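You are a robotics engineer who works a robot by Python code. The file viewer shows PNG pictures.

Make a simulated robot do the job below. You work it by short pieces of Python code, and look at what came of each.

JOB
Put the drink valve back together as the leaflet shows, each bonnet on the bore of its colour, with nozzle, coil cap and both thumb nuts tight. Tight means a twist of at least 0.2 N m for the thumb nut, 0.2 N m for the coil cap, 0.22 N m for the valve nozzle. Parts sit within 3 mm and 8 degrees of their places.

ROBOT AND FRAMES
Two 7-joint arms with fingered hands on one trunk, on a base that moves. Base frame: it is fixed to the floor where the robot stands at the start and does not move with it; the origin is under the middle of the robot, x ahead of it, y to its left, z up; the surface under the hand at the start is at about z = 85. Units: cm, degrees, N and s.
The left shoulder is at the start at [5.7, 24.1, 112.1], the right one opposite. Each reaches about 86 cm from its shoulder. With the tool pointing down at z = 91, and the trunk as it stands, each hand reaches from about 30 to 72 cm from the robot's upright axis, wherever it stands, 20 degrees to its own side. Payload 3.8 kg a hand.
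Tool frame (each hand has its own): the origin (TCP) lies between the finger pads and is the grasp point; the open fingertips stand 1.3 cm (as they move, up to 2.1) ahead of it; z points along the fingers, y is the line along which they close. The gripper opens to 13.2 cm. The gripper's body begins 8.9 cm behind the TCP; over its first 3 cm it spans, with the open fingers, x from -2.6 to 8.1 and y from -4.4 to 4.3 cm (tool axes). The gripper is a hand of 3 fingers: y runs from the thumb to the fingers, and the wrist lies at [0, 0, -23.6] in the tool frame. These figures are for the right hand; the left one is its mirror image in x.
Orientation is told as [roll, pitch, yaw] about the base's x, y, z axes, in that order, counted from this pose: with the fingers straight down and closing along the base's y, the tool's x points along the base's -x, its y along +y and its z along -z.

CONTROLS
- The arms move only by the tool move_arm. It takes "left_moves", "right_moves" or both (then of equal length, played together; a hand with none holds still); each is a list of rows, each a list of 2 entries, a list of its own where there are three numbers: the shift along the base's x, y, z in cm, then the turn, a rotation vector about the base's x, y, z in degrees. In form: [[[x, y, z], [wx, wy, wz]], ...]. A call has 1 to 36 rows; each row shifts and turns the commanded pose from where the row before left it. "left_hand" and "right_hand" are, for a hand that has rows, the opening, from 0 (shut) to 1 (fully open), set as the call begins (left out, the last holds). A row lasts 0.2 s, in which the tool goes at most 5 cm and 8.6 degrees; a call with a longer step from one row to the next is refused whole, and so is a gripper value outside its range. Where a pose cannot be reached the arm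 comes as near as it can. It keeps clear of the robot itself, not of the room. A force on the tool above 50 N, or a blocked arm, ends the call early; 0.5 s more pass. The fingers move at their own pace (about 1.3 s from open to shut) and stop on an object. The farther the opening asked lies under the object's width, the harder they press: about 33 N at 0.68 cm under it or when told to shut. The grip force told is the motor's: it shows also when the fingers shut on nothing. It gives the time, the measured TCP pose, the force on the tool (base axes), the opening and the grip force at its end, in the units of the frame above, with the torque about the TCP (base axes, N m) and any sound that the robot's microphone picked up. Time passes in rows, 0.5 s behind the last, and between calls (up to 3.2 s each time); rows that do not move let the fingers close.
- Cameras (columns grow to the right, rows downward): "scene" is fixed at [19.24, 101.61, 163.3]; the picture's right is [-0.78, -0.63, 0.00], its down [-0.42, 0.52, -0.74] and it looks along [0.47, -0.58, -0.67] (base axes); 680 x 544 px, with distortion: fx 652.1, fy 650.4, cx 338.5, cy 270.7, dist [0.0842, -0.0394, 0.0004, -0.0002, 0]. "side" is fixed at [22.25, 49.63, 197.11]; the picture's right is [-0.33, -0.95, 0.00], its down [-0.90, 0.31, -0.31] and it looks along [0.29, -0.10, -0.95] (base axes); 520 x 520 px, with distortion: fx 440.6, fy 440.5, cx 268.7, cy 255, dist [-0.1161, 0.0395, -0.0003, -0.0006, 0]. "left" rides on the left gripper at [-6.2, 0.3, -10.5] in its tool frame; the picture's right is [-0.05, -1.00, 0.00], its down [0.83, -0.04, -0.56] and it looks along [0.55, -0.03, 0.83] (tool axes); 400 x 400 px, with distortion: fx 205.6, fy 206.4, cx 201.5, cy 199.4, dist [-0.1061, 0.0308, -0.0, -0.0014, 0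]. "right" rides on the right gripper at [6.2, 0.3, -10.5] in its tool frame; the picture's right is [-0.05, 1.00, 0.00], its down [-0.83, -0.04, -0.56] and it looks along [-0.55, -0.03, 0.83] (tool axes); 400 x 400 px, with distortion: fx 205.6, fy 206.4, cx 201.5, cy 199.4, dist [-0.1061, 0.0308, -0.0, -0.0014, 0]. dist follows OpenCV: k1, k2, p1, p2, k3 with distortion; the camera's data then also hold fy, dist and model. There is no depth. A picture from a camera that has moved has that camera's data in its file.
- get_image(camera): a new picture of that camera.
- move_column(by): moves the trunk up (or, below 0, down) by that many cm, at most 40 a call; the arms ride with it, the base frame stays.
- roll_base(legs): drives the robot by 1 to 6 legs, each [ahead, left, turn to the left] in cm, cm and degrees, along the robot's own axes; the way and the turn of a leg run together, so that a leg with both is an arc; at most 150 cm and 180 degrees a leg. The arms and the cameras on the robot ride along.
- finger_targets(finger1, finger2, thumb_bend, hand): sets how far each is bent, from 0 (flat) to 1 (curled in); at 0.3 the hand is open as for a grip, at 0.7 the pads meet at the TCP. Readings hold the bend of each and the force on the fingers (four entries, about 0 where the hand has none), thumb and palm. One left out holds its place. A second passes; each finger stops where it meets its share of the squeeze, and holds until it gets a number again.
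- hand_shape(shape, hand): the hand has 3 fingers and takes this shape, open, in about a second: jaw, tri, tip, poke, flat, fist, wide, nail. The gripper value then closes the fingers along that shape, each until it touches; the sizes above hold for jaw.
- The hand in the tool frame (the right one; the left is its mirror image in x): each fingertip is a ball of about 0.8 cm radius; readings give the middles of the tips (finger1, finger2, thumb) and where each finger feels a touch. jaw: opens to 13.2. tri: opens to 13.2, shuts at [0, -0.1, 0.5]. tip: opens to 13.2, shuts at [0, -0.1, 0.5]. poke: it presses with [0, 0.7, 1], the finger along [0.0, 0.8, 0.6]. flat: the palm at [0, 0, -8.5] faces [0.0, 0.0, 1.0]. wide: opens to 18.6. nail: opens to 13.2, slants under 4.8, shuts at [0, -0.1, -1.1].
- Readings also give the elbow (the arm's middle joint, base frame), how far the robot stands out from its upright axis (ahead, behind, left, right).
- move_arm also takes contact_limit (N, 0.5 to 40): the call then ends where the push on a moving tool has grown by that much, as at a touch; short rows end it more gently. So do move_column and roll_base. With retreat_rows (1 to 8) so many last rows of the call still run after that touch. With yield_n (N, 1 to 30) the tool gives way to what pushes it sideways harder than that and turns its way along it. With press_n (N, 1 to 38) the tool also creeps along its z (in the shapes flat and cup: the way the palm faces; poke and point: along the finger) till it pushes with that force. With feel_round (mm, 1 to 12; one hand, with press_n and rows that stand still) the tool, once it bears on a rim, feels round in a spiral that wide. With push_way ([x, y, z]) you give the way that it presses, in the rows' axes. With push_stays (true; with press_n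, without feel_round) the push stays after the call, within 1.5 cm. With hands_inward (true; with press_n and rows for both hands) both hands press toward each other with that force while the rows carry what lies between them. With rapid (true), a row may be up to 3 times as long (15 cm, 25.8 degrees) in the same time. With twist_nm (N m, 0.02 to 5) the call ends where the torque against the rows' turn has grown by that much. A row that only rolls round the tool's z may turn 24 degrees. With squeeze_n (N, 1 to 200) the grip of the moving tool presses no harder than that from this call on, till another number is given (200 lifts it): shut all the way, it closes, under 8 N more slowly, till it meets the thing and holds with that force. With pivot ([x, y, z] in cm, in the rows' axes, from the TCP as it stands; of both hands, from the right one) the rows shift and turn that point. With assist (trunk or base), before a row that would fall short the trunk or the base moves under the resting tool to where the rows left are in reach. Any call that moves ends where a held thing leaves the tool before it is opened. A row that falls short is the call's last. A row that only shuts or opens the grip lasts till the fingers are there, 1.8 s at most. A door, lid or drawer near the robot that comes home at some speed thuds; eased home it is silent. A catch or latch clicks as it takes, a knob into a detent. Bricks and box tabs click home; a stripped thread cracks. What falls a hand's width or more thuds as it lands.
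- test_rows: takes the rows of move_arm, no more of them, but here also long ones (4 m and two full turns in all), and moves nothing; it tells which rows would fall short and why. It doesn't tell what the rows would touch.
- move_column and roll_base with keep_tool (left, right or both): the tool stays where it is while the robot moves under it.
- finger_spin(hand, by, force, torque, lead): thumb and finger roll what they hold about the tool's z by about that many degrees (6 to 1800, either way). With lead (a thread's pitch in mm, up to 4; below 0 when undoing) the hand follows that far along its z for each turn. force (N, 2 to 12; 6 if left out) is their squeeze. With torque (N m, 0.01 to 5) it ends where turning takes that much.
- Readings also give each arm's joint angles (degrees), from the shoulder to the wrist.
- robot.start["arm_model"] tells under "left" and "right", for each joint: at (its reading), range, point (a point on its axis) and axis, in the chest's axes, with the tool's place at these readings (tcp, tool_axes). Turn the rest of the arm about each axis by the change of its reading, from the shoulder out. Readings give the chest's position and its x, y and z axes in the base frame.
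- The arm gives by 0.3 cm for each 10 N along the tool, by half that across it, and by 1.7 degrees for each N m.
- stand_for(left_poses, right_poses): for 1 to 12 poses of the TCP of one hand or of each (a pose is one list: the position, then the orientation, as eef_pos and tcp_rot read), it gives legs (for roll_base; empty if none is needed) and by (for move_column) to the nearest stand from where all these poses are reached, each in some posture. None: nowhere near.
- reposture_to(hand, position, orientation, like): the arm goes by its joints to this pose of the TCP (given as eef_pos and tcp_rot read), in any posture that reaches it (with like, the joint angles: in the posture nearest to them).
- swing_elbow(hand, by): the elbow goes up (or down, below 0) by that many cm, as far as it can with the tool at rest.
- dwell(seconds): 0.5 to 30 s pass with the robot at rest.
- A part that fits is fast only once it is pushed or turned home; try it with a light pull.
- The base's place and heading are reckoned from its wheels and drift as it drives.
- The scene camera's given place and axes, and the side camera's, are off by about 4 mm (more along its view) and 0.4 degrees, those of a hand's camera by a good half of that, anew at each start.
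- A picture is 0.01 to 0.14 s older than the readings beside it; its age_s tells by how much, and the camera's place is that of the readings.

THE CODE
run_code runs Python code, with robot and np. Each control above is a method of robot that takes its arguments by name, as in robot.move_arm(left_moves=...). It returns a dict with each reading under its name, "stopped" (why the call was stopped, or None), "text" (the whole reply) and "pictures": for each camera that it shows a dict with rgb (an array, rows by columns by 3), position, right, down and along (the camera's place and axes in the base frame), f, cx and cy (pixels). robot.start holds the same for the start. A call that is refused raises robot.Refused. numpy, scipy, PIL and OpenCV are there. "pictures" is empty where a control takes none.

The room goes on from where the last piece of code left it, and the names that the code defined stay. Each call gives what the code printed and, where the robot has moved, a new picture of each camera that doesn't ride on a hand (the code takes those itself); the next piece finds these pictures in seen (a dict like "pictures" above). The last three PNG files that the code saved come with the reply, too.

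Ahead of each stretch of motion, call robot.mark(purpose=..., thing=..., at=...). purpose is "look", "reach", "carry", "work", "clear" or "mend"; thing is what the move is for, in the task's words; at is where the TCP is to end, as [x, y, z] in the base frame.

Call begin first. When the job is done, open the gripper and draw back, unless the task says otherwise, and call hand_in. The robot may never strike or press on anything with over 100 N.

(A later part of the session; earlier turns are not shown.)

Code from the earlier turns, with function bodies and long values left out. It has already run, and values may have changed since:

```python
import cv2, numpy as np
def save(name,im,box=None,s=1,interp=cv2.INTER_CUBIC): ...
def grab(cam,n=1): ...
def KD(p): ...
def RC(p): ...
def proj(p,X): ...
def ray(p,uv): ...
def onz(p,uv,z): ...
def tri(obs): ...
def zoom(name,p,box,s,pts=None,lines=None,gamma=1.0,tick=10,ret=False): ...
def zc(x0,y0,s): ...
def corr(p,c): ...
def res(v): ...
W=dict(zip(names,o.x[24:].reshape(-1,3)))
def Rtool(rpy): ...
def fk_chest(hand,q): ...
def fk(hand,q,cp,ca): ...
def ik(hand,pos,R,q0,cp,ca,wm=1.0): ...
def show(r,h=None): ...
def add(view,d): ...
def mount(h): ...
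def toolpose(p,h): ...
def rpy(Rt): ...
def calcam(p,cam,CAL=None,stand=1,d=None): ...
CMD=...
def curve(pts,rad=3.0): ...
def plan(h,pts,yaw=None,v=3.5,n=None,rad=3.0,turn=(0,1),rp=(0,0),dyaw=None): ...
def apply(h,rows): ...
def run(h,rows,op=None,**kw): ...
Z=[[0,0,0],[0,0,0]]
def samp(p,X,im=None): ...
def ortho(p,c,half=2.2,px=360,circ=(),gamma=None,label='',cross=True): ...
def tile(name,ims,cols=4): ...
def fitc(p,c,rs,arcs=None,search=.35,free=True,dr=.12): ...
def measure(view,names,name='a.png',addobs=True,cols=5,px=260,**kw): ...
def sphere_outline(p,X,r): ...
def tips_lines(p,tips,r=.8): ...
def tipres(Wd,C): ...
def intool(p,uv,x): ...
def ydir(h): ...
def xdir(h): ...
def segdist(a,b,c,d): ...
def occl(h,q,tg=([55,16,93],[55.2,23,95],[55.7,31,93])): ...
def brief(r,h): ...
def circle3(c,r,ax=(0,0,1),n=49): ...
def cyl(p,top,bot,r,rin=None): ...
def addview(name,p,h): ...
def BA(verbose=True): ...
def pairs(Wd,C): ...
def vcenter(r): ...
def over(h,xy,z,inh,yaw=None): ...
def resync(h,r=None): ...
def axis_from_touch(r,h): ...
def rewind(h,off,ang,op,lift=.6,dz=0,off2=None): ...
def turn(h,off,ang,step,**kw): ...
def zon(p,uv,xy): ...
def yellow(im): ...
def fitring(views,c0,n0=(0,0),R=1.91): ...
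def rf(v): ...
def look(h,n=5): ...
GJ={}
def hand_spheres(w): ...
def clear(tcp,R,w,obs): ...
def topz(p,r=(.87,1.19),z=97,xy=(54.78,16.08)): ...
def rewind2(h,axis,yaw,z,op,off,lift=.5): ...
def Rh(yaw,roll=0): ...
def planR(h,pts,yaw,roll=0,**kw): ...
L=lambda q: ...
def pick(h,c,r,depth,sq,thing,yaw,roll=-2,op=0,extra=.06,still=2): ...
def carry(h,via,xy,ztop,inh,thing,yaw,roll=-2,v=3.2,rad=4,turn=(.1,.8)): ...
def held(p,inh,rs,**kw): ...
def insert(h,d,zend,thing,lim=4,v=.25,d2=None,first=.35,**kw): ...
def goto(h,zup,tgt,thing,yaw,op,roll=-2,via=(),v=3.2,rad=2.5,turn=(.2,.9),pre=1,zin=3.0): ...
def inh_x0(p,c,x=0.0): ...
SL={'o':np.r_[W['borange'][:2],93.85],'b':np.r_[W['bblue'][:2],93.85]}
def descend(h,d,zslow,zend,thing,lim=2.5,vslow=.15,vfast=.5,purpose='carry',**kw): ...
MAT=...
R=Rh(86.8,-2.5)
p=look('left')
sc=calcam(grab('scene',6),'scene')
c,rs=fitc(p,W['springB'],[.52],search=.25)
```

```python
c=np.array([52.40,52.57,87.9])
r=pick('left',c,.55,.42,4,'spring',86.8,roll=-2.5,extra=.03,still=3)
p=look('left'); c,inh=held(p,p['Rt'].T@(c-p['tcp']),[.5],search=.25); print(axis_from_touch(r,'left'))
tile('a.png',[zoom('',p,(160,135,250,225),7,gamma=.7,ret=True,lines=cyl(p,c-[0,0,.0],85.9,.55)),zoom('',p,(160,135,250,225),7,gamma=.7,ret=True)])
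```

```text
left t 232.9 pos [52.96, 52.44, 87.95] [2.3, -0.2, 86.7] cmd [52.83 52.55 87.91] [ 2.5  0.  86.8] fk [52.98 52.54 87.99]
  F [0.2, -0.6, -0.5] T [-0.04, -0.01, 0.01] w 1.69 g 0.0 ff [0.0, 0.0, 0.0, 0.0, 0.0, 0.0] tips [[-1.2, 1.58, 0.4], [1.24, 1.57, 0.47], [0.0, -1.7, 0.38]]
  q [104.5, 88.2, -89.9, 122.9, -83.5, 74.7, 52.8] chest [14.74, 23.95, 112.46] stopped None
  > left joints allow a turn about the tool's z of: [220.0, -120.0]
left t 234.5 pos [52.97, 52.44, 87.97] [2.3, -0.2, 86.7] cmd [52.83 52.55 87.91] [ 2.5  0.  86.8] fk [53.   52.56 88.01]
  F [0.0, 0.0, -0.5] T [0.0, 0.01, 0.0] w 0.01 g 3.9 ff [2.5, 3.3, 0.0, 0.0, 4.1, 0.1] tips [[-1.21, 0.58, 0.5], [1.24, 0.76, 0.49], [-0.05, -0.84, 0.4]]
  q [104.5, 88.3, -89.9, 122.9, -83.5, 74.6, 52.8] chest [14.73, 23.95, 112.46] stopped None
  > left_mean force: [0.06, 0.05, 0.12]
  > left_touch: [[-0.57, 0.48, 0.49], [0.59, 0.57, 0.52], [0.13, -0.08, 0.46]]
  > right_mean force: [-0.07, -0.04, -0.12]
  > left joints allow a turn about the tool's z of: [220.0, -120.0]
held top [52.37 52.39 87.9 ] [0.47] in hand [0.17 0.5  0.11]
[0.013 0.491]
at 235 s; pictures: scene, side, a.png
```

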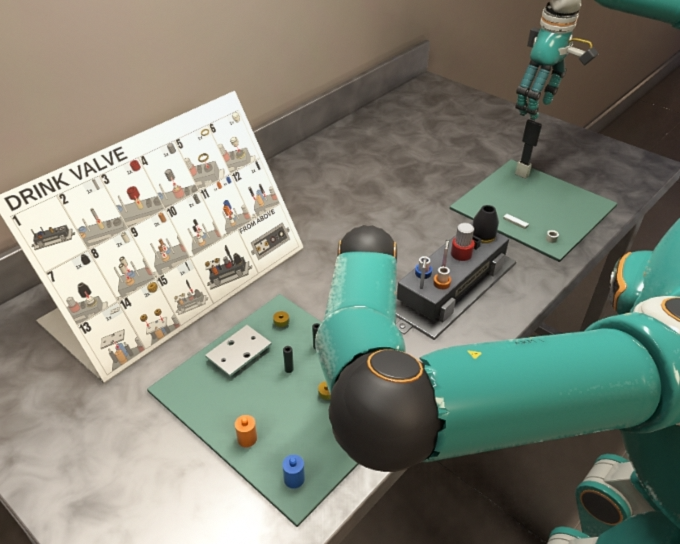

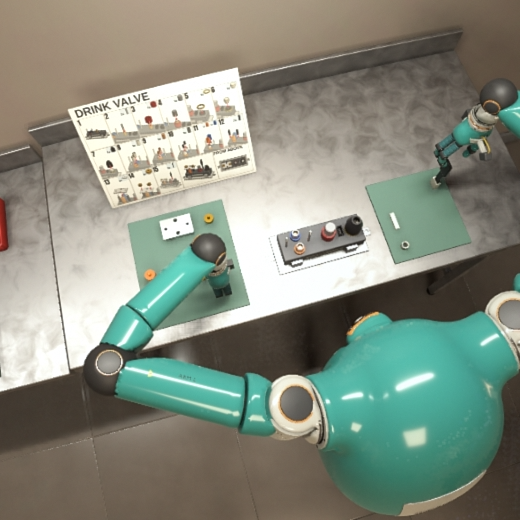

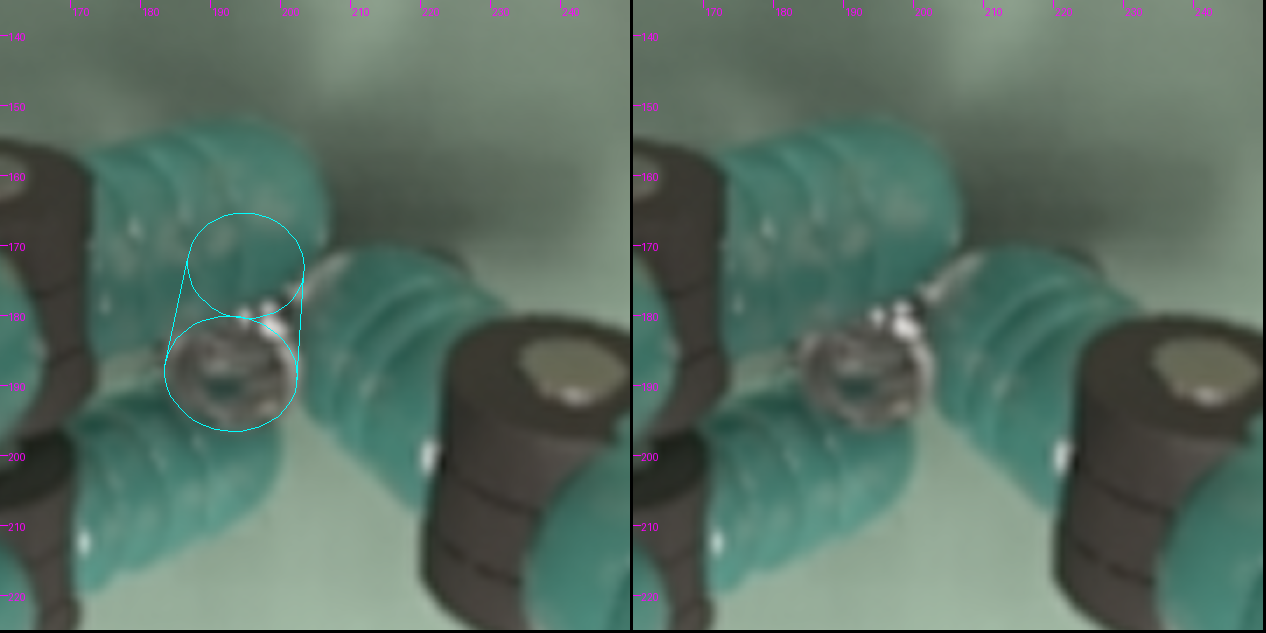

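```python
inh=inh_x0(p,c,.02); print(inh)
r=carry('left',[96,[53.8,39,101.5],101.5],[53.82,31.08],101.2,inh,'spring',86.8,roll=-3.5,rad=4)
p=look('left'); sd=calcam(grab('side',6),'side')
c,_=held(p,inh,[.48],search=.15); inh=inh_x0(p,c,.02); c=p['tcp']+p['Rt']@inh; print(inh,c,axis_from_touch(r,'left'))
ims=[]; MO={}
for k in SL:
    ct,rt=fitc(p,SL[k],[.65,.9],arcs=[(30,300)]*2 if k=='o' else None,search=.2); print(k,ct,rt,ct-SL[k]); MO[k]=ct; ims.append(ortho(p,SL[k],1.6,300,[(ct[0],ct[1],x) for x in rt]))
tile('b.png',ims)
tile('a.png',[zoom('',p,(160,105,260,210),7,gamma=.6,ret=True,lines=cyl(p,c-[0,0,.0],c[2]-2.05,.55)),zoom('',p,(160,105,260,210),7,gamma=.6,ret=True)])
```

```text
[ 0.02   0.498 -0.136]
left t 237.3 pos [54.42, 31.12, 100.86] [3.5, -0.1, 87.1] cmd [ 54.31  31.07 101.03] [ 3.5  0.  86.8] fk [ 54.34  31.06 100.9 ]
  F [-0.7, -0.4, -0.3] T [0.0, -0.01, -0.02] w 0.01 g 4.2 ff [2.5, 3.5, 0.0, 0.0, 4.0, 0.0] tips [[-1.21, 0.58, 0.5], [1.24, 0.76, 0.49], [-0.05, -0.84, 0.4]]
  q [125.2, 56.0, -82.2, 107.8, -66.2, 87.6, 75.1] chest [14.71, 23.92, 112.21] stopped None
  > left_touch: [[-0.62, 0.5, 0.44], [0.62, 0.59, 0.51], [0.12, -0.13, 0.52]]
  > left joints allow a turn about the tool's z of: [250.0, -130.0]
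held top [ 53.88  31.16 101.1 ] [0.48] in hand [-0.02  0.44 -0.14]
[ 0.02   0.444 -0.069] [ 53.87   31.118 101.033] [0.004 0.484]
o [53.807 31.11  93.85 ] [0.635 0.894] [-0.031 -0.061  0.   ]
b [57.538 30.972 93.85 ] [0.627 0.913] [-0.001  0.015  0.   ]
at 237 s; pictures: scene, side, b.png, a.png
```

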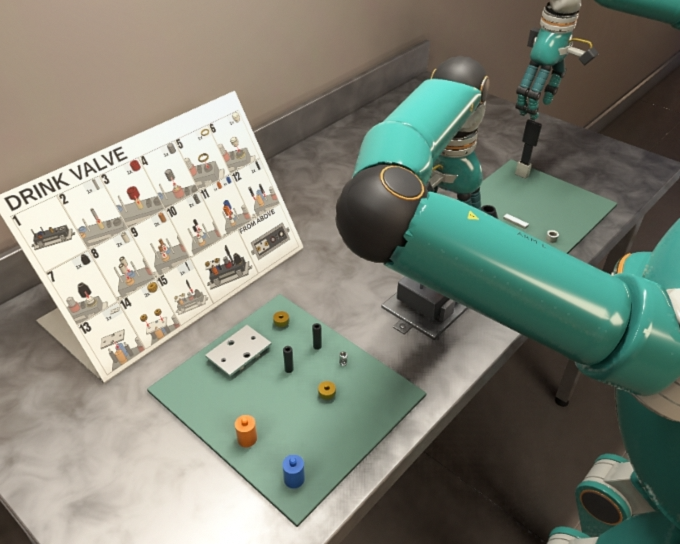

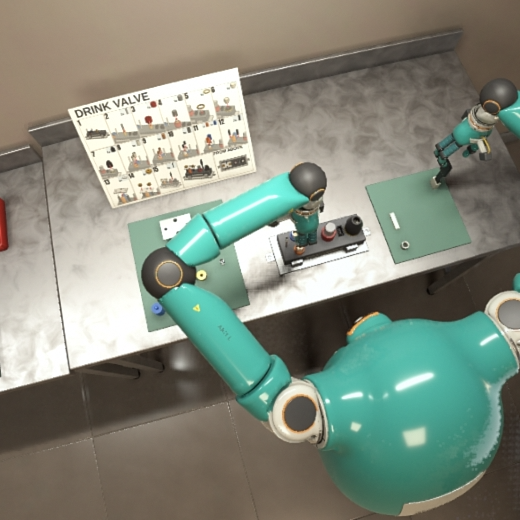

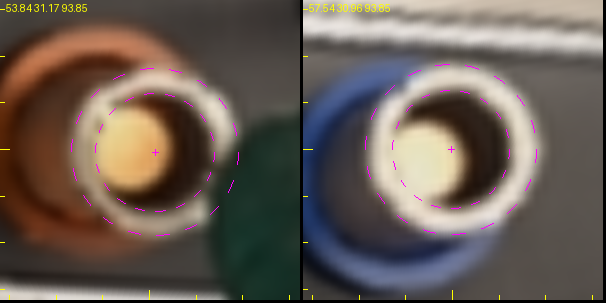

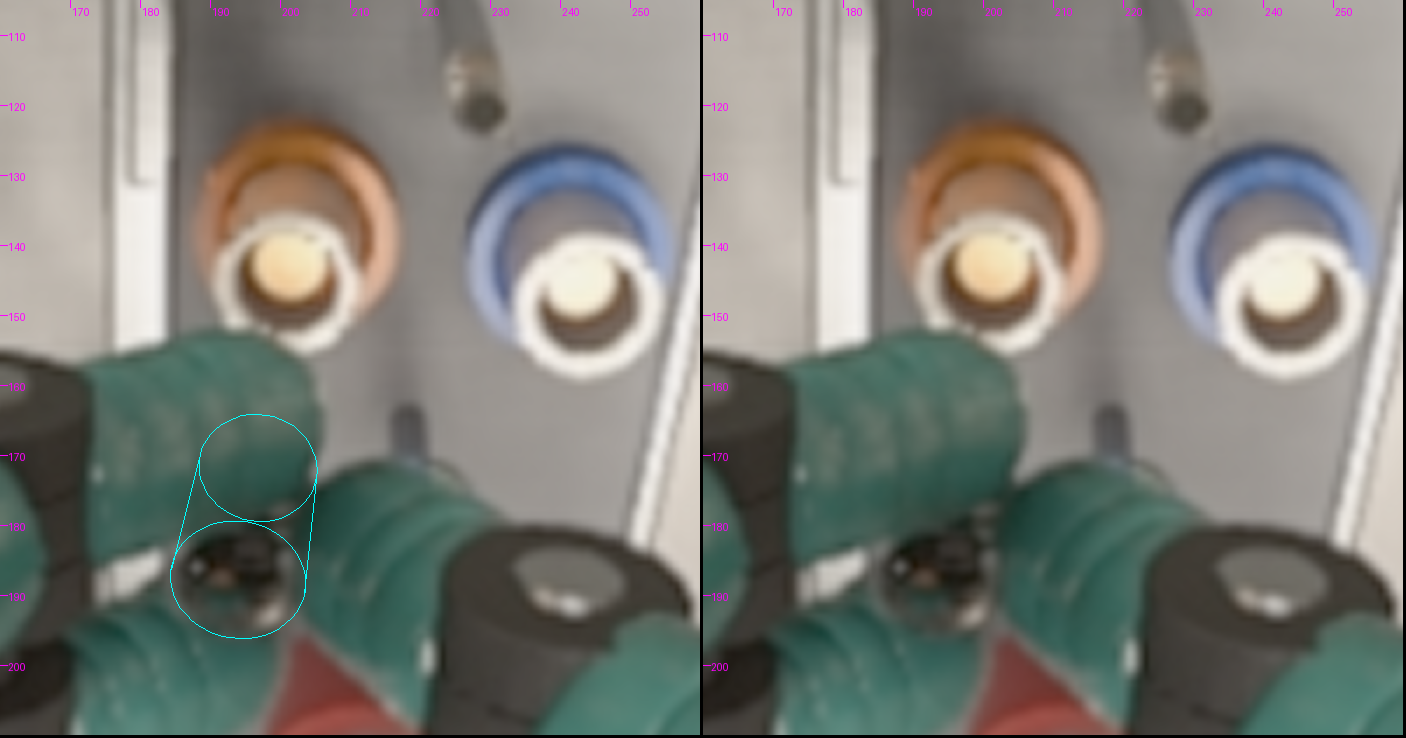

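```python
a=p['tcp']+p['Rt']@[.01,.485,.5]; print(a); d=(MO['o']-a)[:2]; print(d)
r=descend('left',d,96.2,95.3,'spring')
p=look('left'); c,i2=held(p,inh,[.5],search=.15); print(p['tcp'])
tile('a.png',[zoom('',p,(150,125,270,215),7,gamma=.6,ret=True)])
```

```text
[ 53.794  31.131 100.468]
[ 0.013 -0.021]
left t 241.0 pos [54.46, 31.26, 95.51] [3.5, 0.0, 87.1] cmd [54.32 31.09 95.3 ] [ 3.6  0.1 87. ] fk [54.26 31.03 95.37]
  F [0.2, -0.9, 1.9] T [-0.01, -0.01, -0.04] w 0.01 g 4.5 ff [2.7, 5.3, 0.1, 0.1, 4.1, 0.0] tips [[-1.21, 0.58, 0.5], [1.24, 0.76, 0.49], [-0.05, -0.84, 0.4]]
  q [119.5, 54.5, -85.5, 110.2, -72.4, 81.9, 76.5] chest [14.49, 23.89, 112.61] stopped None
  > left_touch: [[-0.63, 0.48, 0.47], [0.58, 0.59, 0.81], [0.06, -0.03, 0.46]]
  > left joints allow a turn about the tool's z of: [250.0, -100.0]
held top [53.94 31.09 95.54] [0.51] in hand [ 0.05  0.42 -0.07]
[54.35  31.115 95.445]
at 241 s; pictures: scene, side, a.png
```

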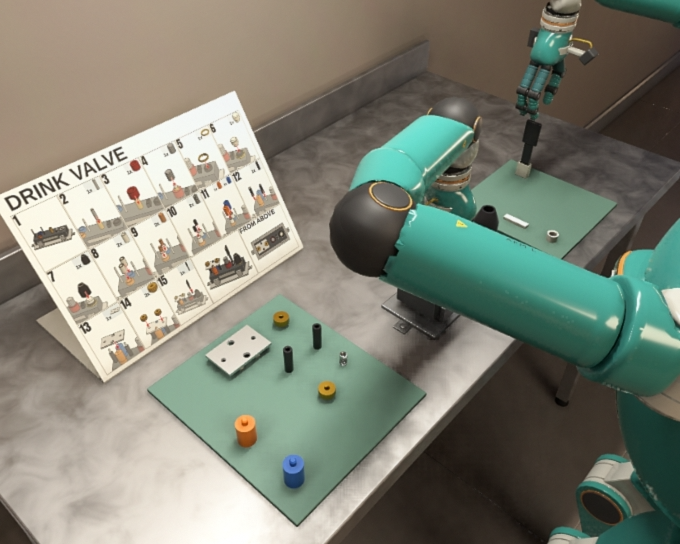

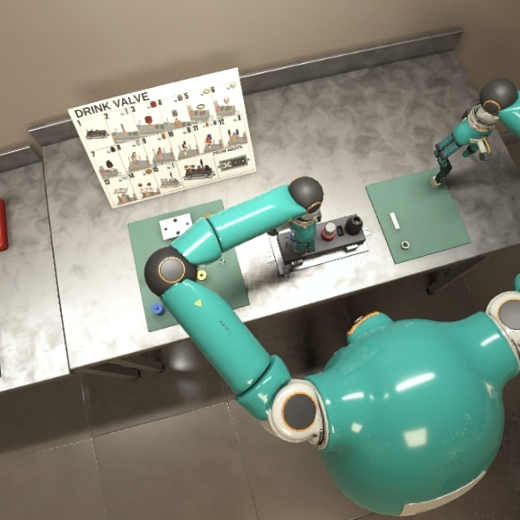

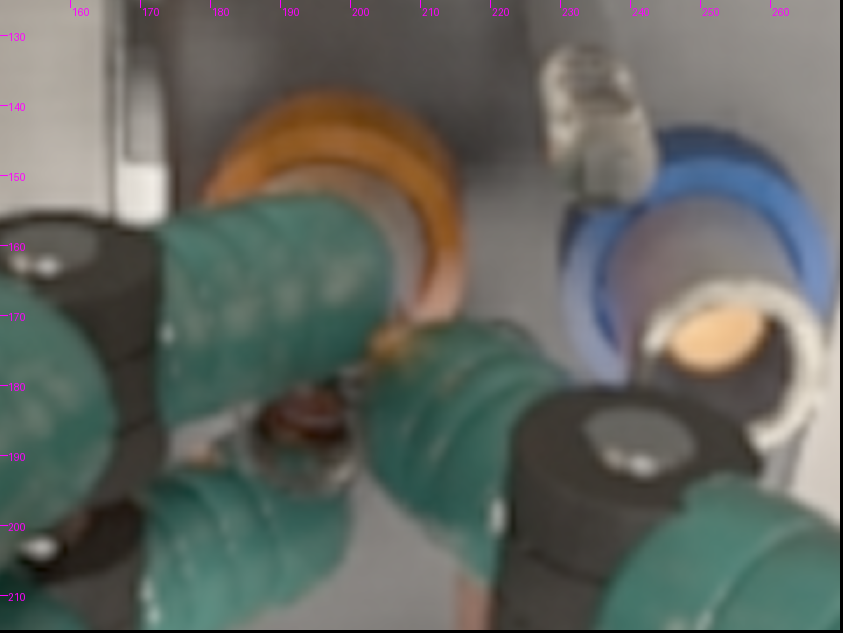

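```python
robot.mark(purpose='clear',thing='spring',at=CMD['left'][0].tolist())
r=run('left',[Z],op=1.6)
p=look('left')
tile('a.png',[zoom('',p,(150,125,270,215),7,gamma=.6,ret=True)])
```

```text
left t 242.0 pos [54.42, 31.1, 95.19] [3.5, 0.0, 87.1] cmd [54.35 31.12 95.44] [ 3.4  0.1 87.1] fk [54.28 30.99 95.33]
  F [0.0, 0.8, -0.5] T [0.01, -0.05, 0.01] w 1.73 g 0.1 ff [0.0, 0.1, 0.0, 0.1, 0.0, 0.0] tips [[-1.21, 1.67, 0.58], [1.17, 1.64, 0.49], [0.02, -1.72, 0.38]]
  q [119.5, 54.4, -85.5, 110.2, -72.5, 81.9, 76.5] chest [14.51, 23.89, 112.6] stopped None
  > left_mean force: [0.15, -0.07, 0.77]
  > right_mean force: [-0.12, 0.22, -0.14]
  > left joints allow a turn about the tool's z of: [250.0, -100.0]
at 242 s; pictures: scene, side, a.png
```

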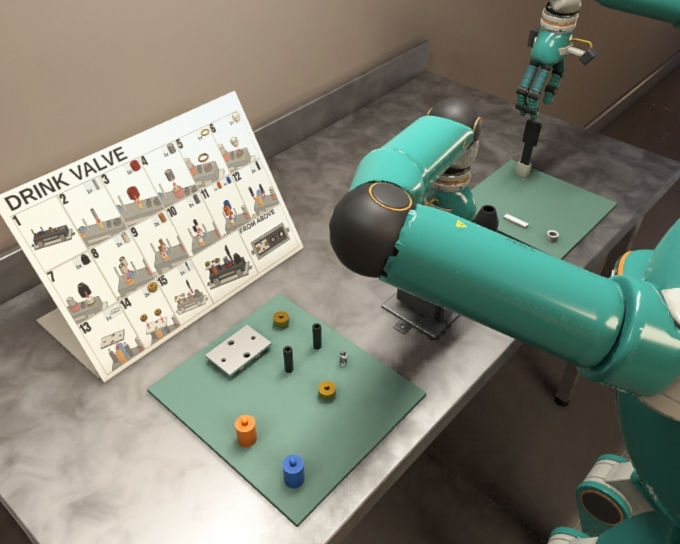

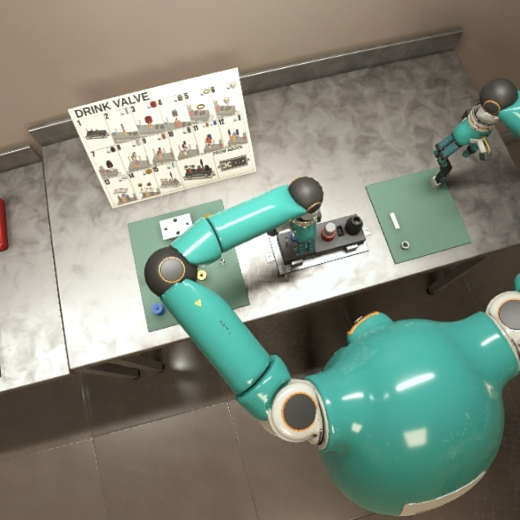

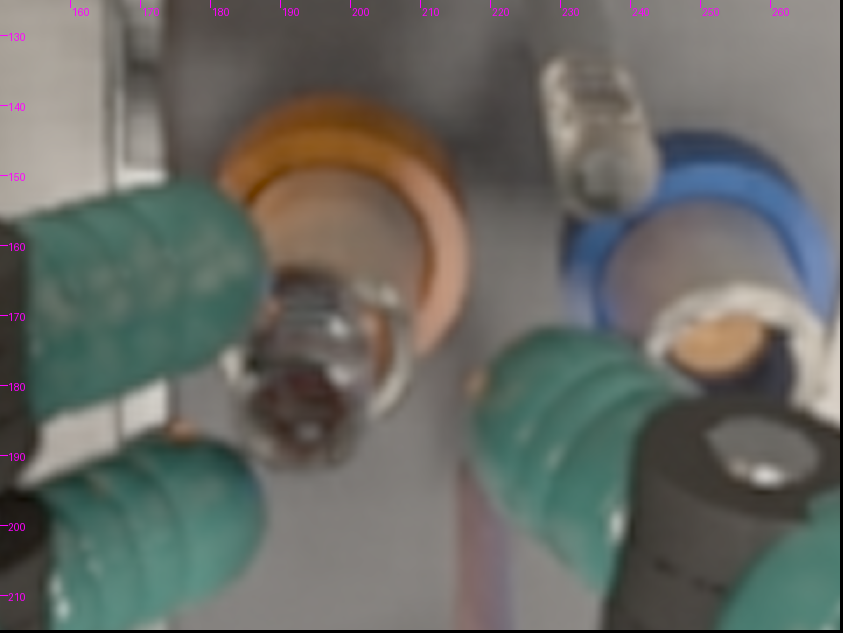

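```python
p=look('left',12); sd=calcam(grab('side',10),'side'); sc=calcam(grab('scene',10),'scene')
L=[proj(p,circle3([53.81,31.10,93.85],x)) for x in(.64,.91)]
v=proj(sd,[[53.8,31,94.5]])[0]; u=proj(sc,[[53.8,31,94.5]])[0]
tile('a.png',[zoom('',p,(170,145,225,205),14,gamma=.6,ret=True,lines=L),zoom('',p,(170,145,225,205),14,gamma=.6,ret=True)])
tile('b.png',[zoom('',sd,(v[0]-20,v[1]-20,v[0]+20,v[1]+20),14,gamma=.6,ret=True,pts=[v]),zoom('',sc,(u[0]-30,u[1]-30,u[0]+30,u[1]+30),9,gamma=.6,ret=True,pts=[u])])
for z in [95.9,95.5,95.2,94.9]: print(z,onz(p,[192.7,183.3],z))
print(onz(p,[194.5,171],93.85))
print(p['position'],p['tcp'])
```

```text
95.9 [53.869 31.688 95.9  ]
95.5 [53.826 31.463 95.5  ]
95.2 [53.795 31.293 95.2  ]
94.9 [53.763 31.124 94.9  ]
[53.781 31.409 93.85 ]
[ 54.876  37.05  105.396] [54.321 31.091 95.29 ]
at 242 s; pictures: a.png, b.png
```

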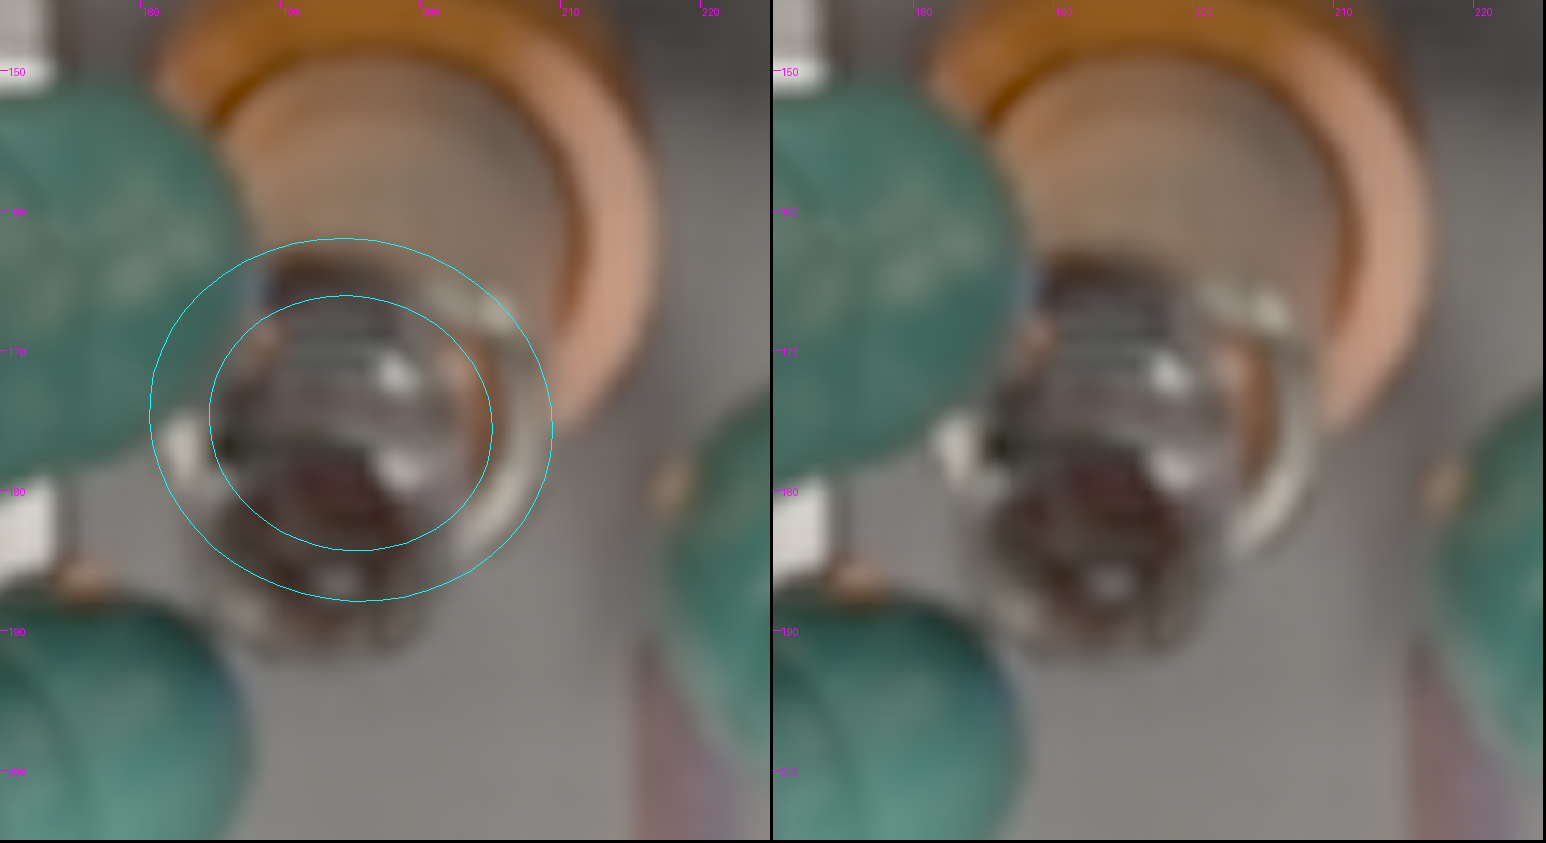

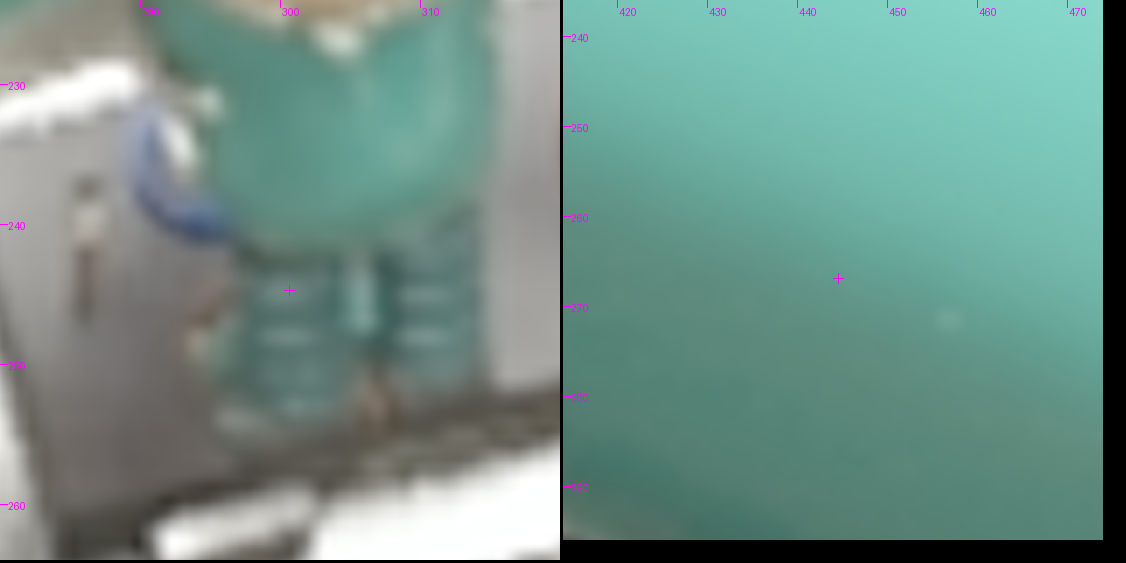

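```python
R=Rh(58,-2.5)
r=goto('left',101.3,np.r_[W['springA'][:2],90.9]-R@[0,.45,0],'spring',58,1.7,roll=-2.5,via=[[55.3,39,101]],zin=4,pre=0,turn=(.3,.85))
p=look('left'); sc=calcam(grab('scene',8),'scene'); sd=calcam(grab('side',8),'side')
c,rs=fitc(p,W['springA'],[.52],search=.25); print(c,rs)
u=proj(sc,[[55.7,31,93]])[0]; v=proj(sd,[[55.7,31,93]])[0]
tile('a.png',[zoom('',p,(160,125,250,215),8,gamma=.7,ret=True,lines=cyl(p,c-[0,0,.0],85.9,.55)),zoom('',p,(160,125,250,215),8,gamma=.7,ret=True)])
tile('b.png',[zoom('',sc,(u[0]-40,u[1]-40,u[0]+40,u[1]+40),9,gamma=.8,ret=True,lines=[proj(sc,circle3([53.82,31.13,94.9],.55))]),zoom('',sd,(v[0]-30,v[1]-30,v[0]+30,v[1]+30),12,gamma=1.2,ret=True)])
```

```text
left t 244.9 pos [59.03, 50.46, 91.0] [2.8, -0.3, 58.0] cmd [58.99 50.53 90.88] [ 2.5  0.  58. ] fk [59.01 50.36 90.95]
  F [-0.9, -0.7, -0.9] T [-0.02, 0.0, 0.0] w 1.8 g 0.1 ff [0.0, 0.1, 0.0, 0.1, 0.0, 0.1] tips [[-1.21, 1.67, 0.58], [1.17, 1.64, 0.49], [0.02, -1.72, 0.38]]
  q [107.7, 78.7, -86.5, 109.5, -80.0, 81.6, 21.1] chest [14.7, 23.92, 112.38] stopped None
  > left joints allow a turn about the tool's z of: [190.0, -150.0]
[58.704 50.745 87.904] [0.502]
at 245 s; pictures: scene, side, a.png, b.png
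```

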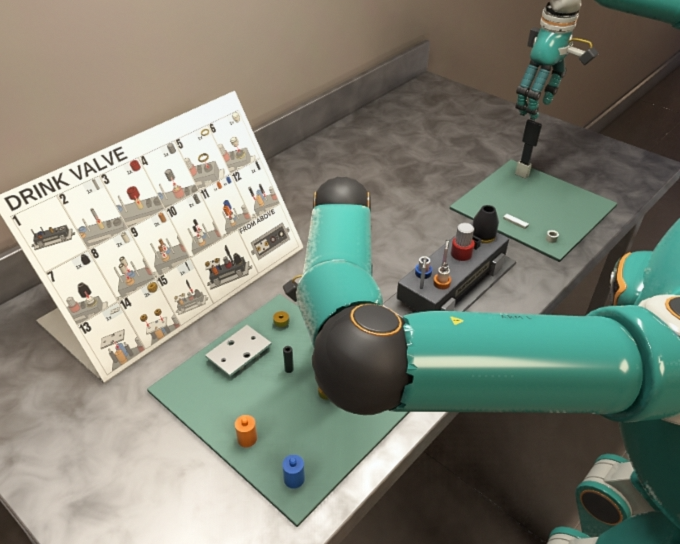

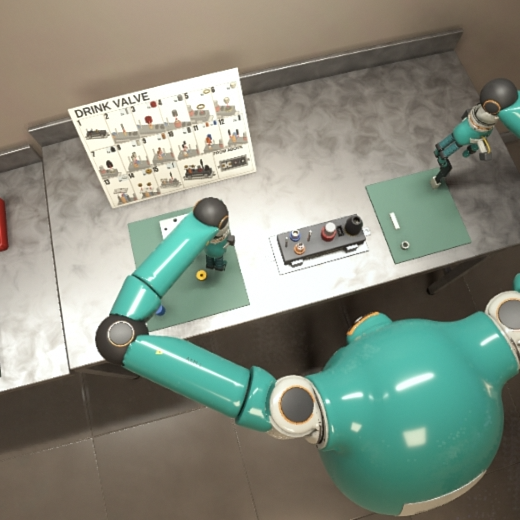

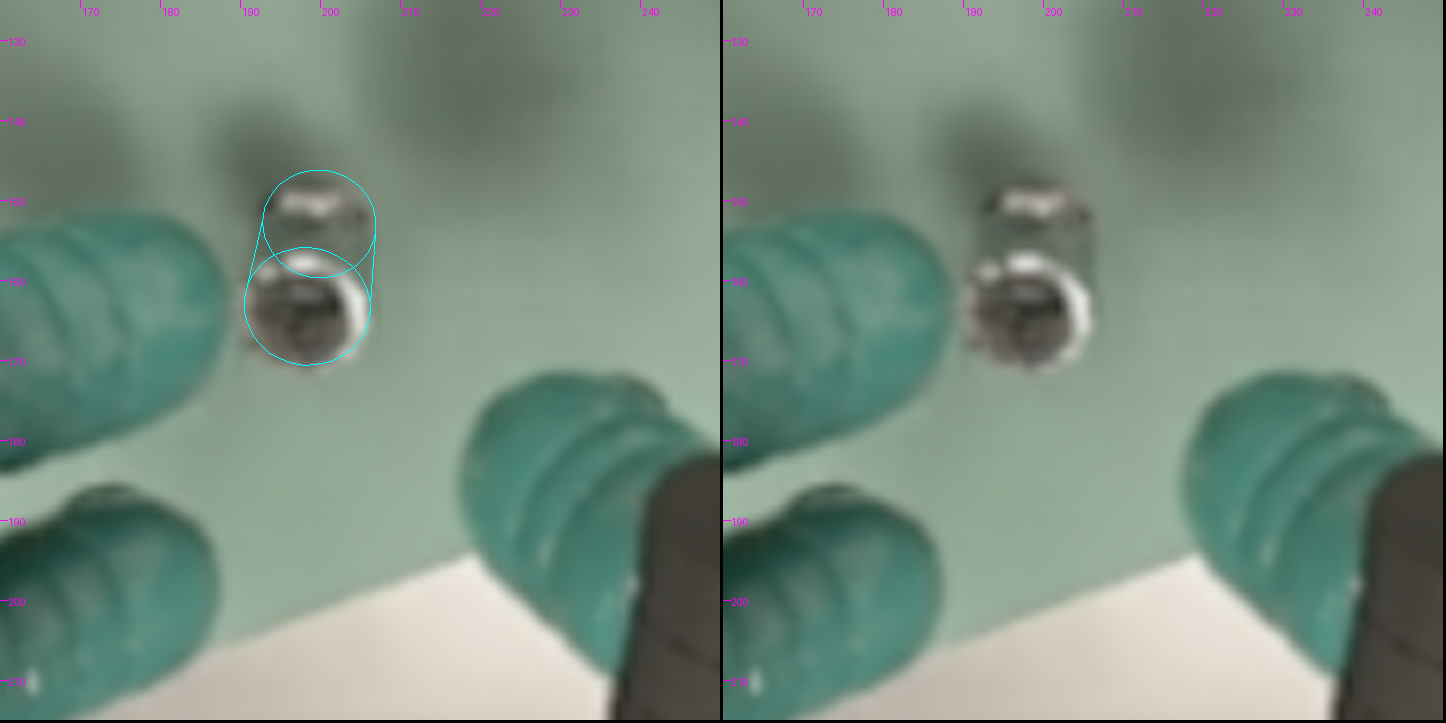

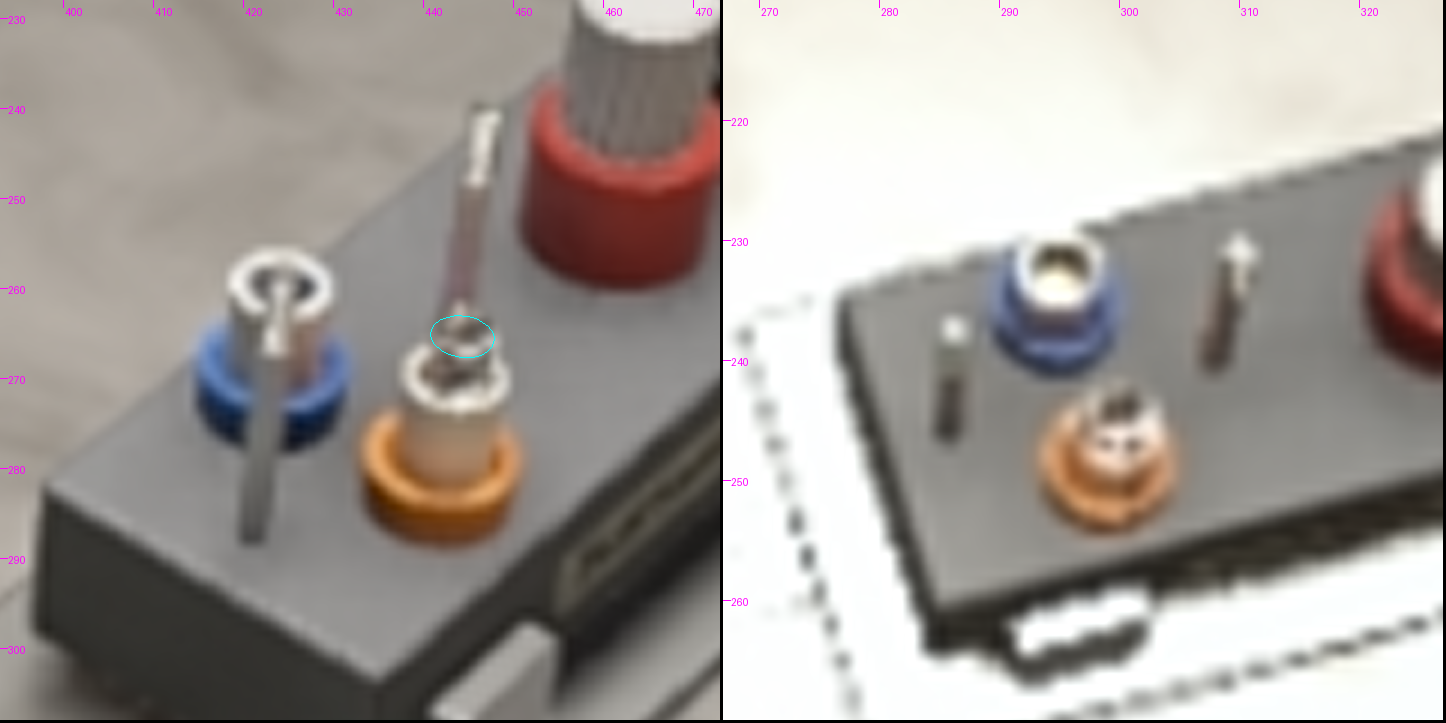

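```python
c=np.array([58.67,50.70,87.9])
r=pick('left',c,.55,.42,4,'spring',58,roll=-2.5,extra=.06,still=3)
p=look('left'); c,inh=held(p,p['Rt'].T@(c-p['tcp']),[.5],search=.25); print(axis_from_touch(r,'left'))
tile('a.png',[zoom('',p,(160,135,250,225),7,gamma=.7,ret=True,lines=cyl(p,c-[0,0,.0],85.9,.55)),zoom('',p,(160,135,250,225),7,gamma=.7,ret=True)])
```

```text
left t 246.0 pos [59.11, 50.49, 87.89] [2.5, -0.1, 58.0] cmd [59.06 50.46 87.91] [ 2.5  0.  58. ] fk [59.19 50.45 87.86]
  F [-0.6, -0.6, -0.4] T [0.03, -0.01, 0.01] w 1.8 g 0.1 ff [0.0, 0.0, 0.1, 0.0, 0.0, 0.0] tips [[-1.21, 1.67, 0.58], [1.17, 1.64, 0.49], [0.02, -1.72, 0.38]]
  q [104.3, 77.7, -87.4, 109.3, -83.0, 78.0, 21.4] chest [14.71, 23.92, 112.38] stopped None
  > left joints allow a turn about the tool's z of: [190.0, -150.0]
left t 247.4 pos [59.3, 50.49, 87.82] [2.4, -0.1, 58.0] cmd [59.06 50.46 87.91] [ 2.5  0.  58. ] fk [59.15 50.49 87.87]
  F [0.7, 0.2, 0.1] T [0.03, 0.0, 0.0] w 0.0 g 3.8 ff [2.7, 2.2, 0.0, 0.1, 1.9, 0.1] tips [[-1.22, 0.79, 0.57], [1.24, 0.53, 0.45], [0.01, -0.85, 0.38]]
  q [104.3, 77.8, -87.4, 109.4, -83.0, 78.0, 21.4] chest [14.71, 23.92, 112.38] stopped None
  > left_mean force: [-0.11, 0.1, 0.12]
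  > left_touch: [[-0.61, 0.56, 0.33], [0.49, 0.52, 0.4], [0.0, -0.11, 0.46]]
  > right_mean force: [0.12, 0.01, 0.06]
  > left joints allow a turn about the tool's z of: [190.0, -150.0]
held top [58.86 50.69 87.9 ] [0.5] in hand [-0.01  0.35 -0.01]
[-0.063  0.445]
at 247 s; pictures: scene, side, a.png
```

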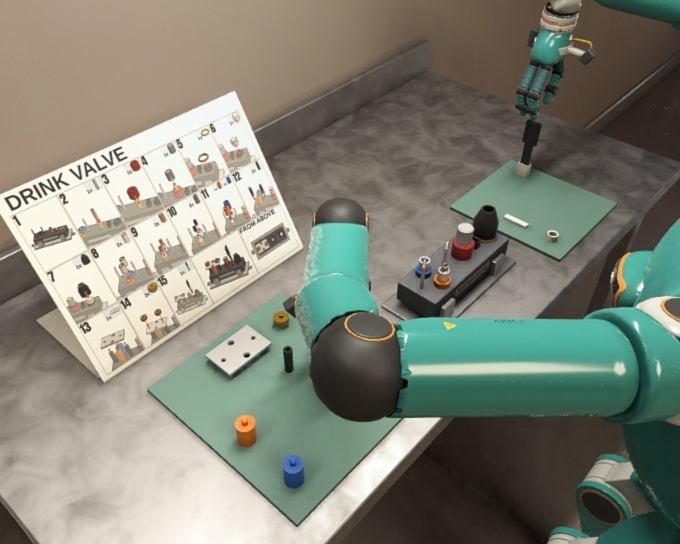

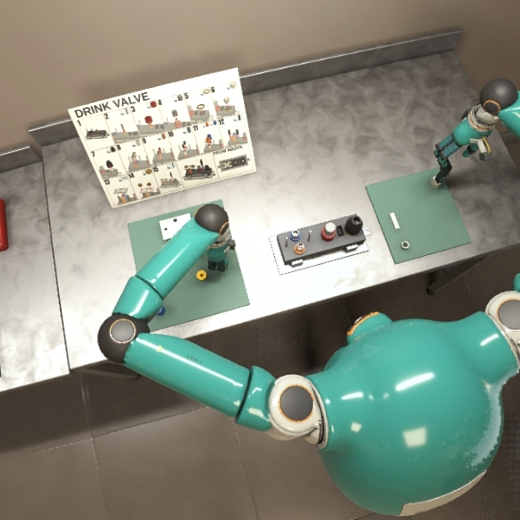

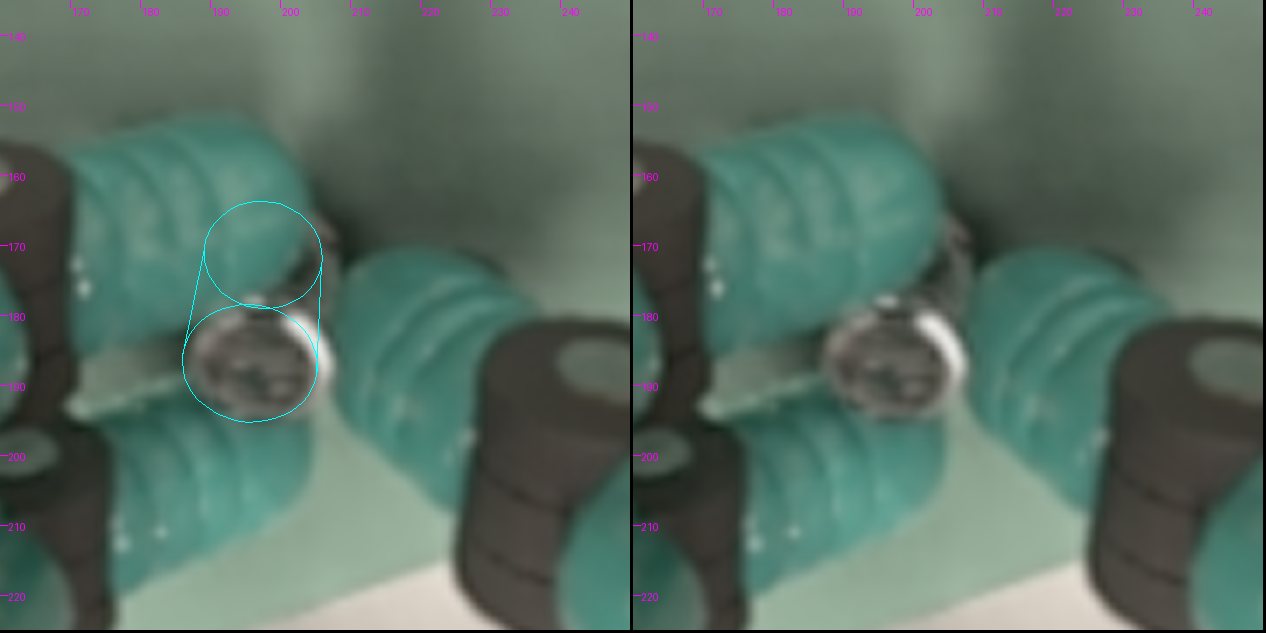

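```python
p=look('left'); c,inh=held(p,inh,[.5],search=.25)
tile('a.png',[zoom('',p,(160,135,250,225),7,gamma=.7,ret=True,lines=cyl(p,c-[0,0,.0],85.9,.55)),zoom('',p,(160,135,250,225),7,gamma=.7,ret=True)])
```

```text
held top [58.86 50.69 87.9 ] [0.5] in hand [-0.01  0.35 -0.01]
at 247 s; pictures: a.png
```

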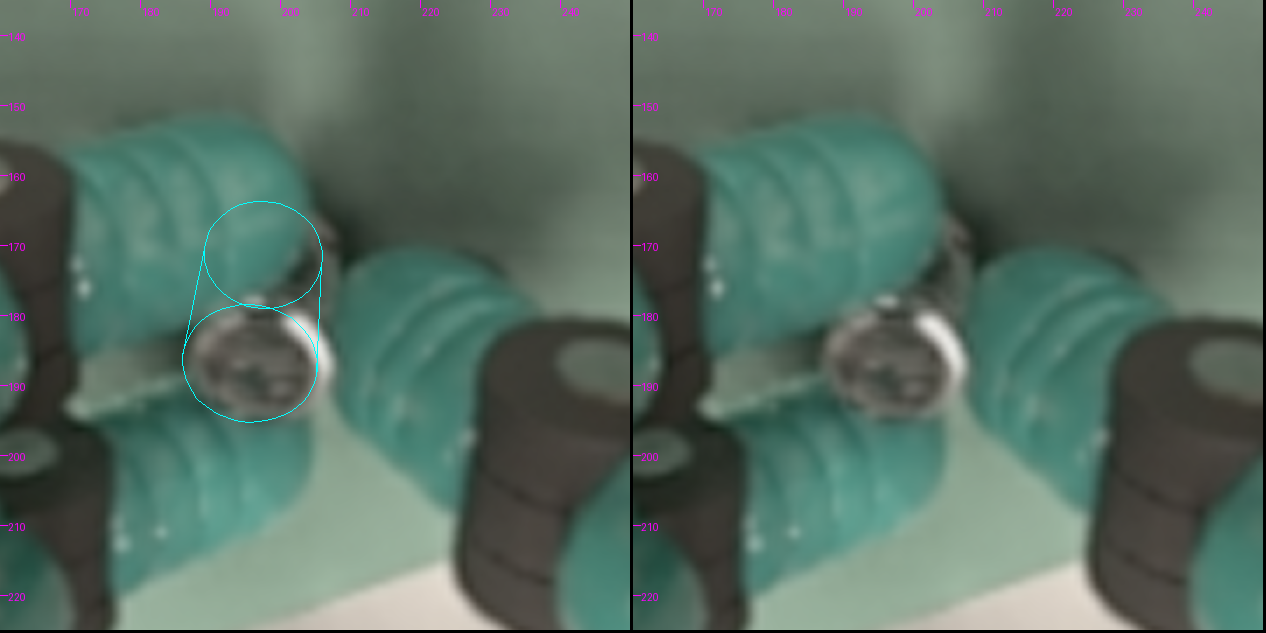

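```python
inh=np.array([.01,.46,-.03])
r=carry('left',[97,[57.9,40,101.5],101.5],[57.55,30.95],101.2,inh,'spring',86.8,roll=-3.5,rad=4,turn=(.25,.85))
p=look('left')
c,_=held(p,inh,[.48],search=.15); inh=inh_x0(p,c,.02); c=p['tcp']+p['Rt']@inh; print(inh,c,axis_from_touch(r,'left'))
ims=[]; MO={}
for k in SL:
    ct,rt=fitc(p,SL[k],[.65,.9],arcs=[(30,300)]*2 if k=='b' else None,search=.2); print(k,ct,rt,ct-SL[k]); MO[k]=ct; ims.append(ortho(p,SL[k],1.6,300,[(ct[0],ct[1],x) for x in rt]))
tile('b.png',ims)
tile('a.png',[zoom('',p,(140,105,240,210),7,gamma=.6,ret=True,lines=cyl(p,c-[0,0,.0],c[2]-2.05,.55)),zoom('',p,(140,105,240,210),7,gamma=.6,ret=True)])
```

```text
left t 250.0 pos [58.01, 30.94, 101.16] [3.5, 0.2, 86.6] cmd [ 58.01  30.93 101.14] [ 3.5  0.  86.8] fk [ 58.07  30.84 101.1 ]
  F [0.2, 0.0, 0.1] T [-0.01, 0.01, 0.0] w 0.0 g 4.6 ff [1.6, 1.5, 0.1, 0.1, 0.8, 0.0] tips [[-1.14, 0.58, 0.44], [1.17, 0.42, 0.4], [0.05, -0.7, 0.25]]
  q [123.9, 53.1, -83.0, 99.2, -67.4, 89.0, 68.7] chest [14.71, 23.89, 112.58] stopped None
  > left_touch: [[-0.66, 0.96, 0.16], [0.5, 0.73, 0.19], [0.01, 0.03, 0.3]]
  > left joints allow a turn about the tool's z of: [240.0, -110.0]
held top [ 57.4  30.9 101.2] [0.46] in hand [ 0.06  0.62 -0.02]
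[ 0.02   0.615 -0.08 ] [ 57.41   30.936 101.263] [-0.12   0.643]
o [53.814 31.101 93.85 ] [0.686 0.905] [-0.024 -0.071  0.   ]
b [57.559 30.987 93.85 ] [0.626 0.898] [0.02  0.029 0.   ]
at 250 s; pictures: scene, side, b.png, a.png
```

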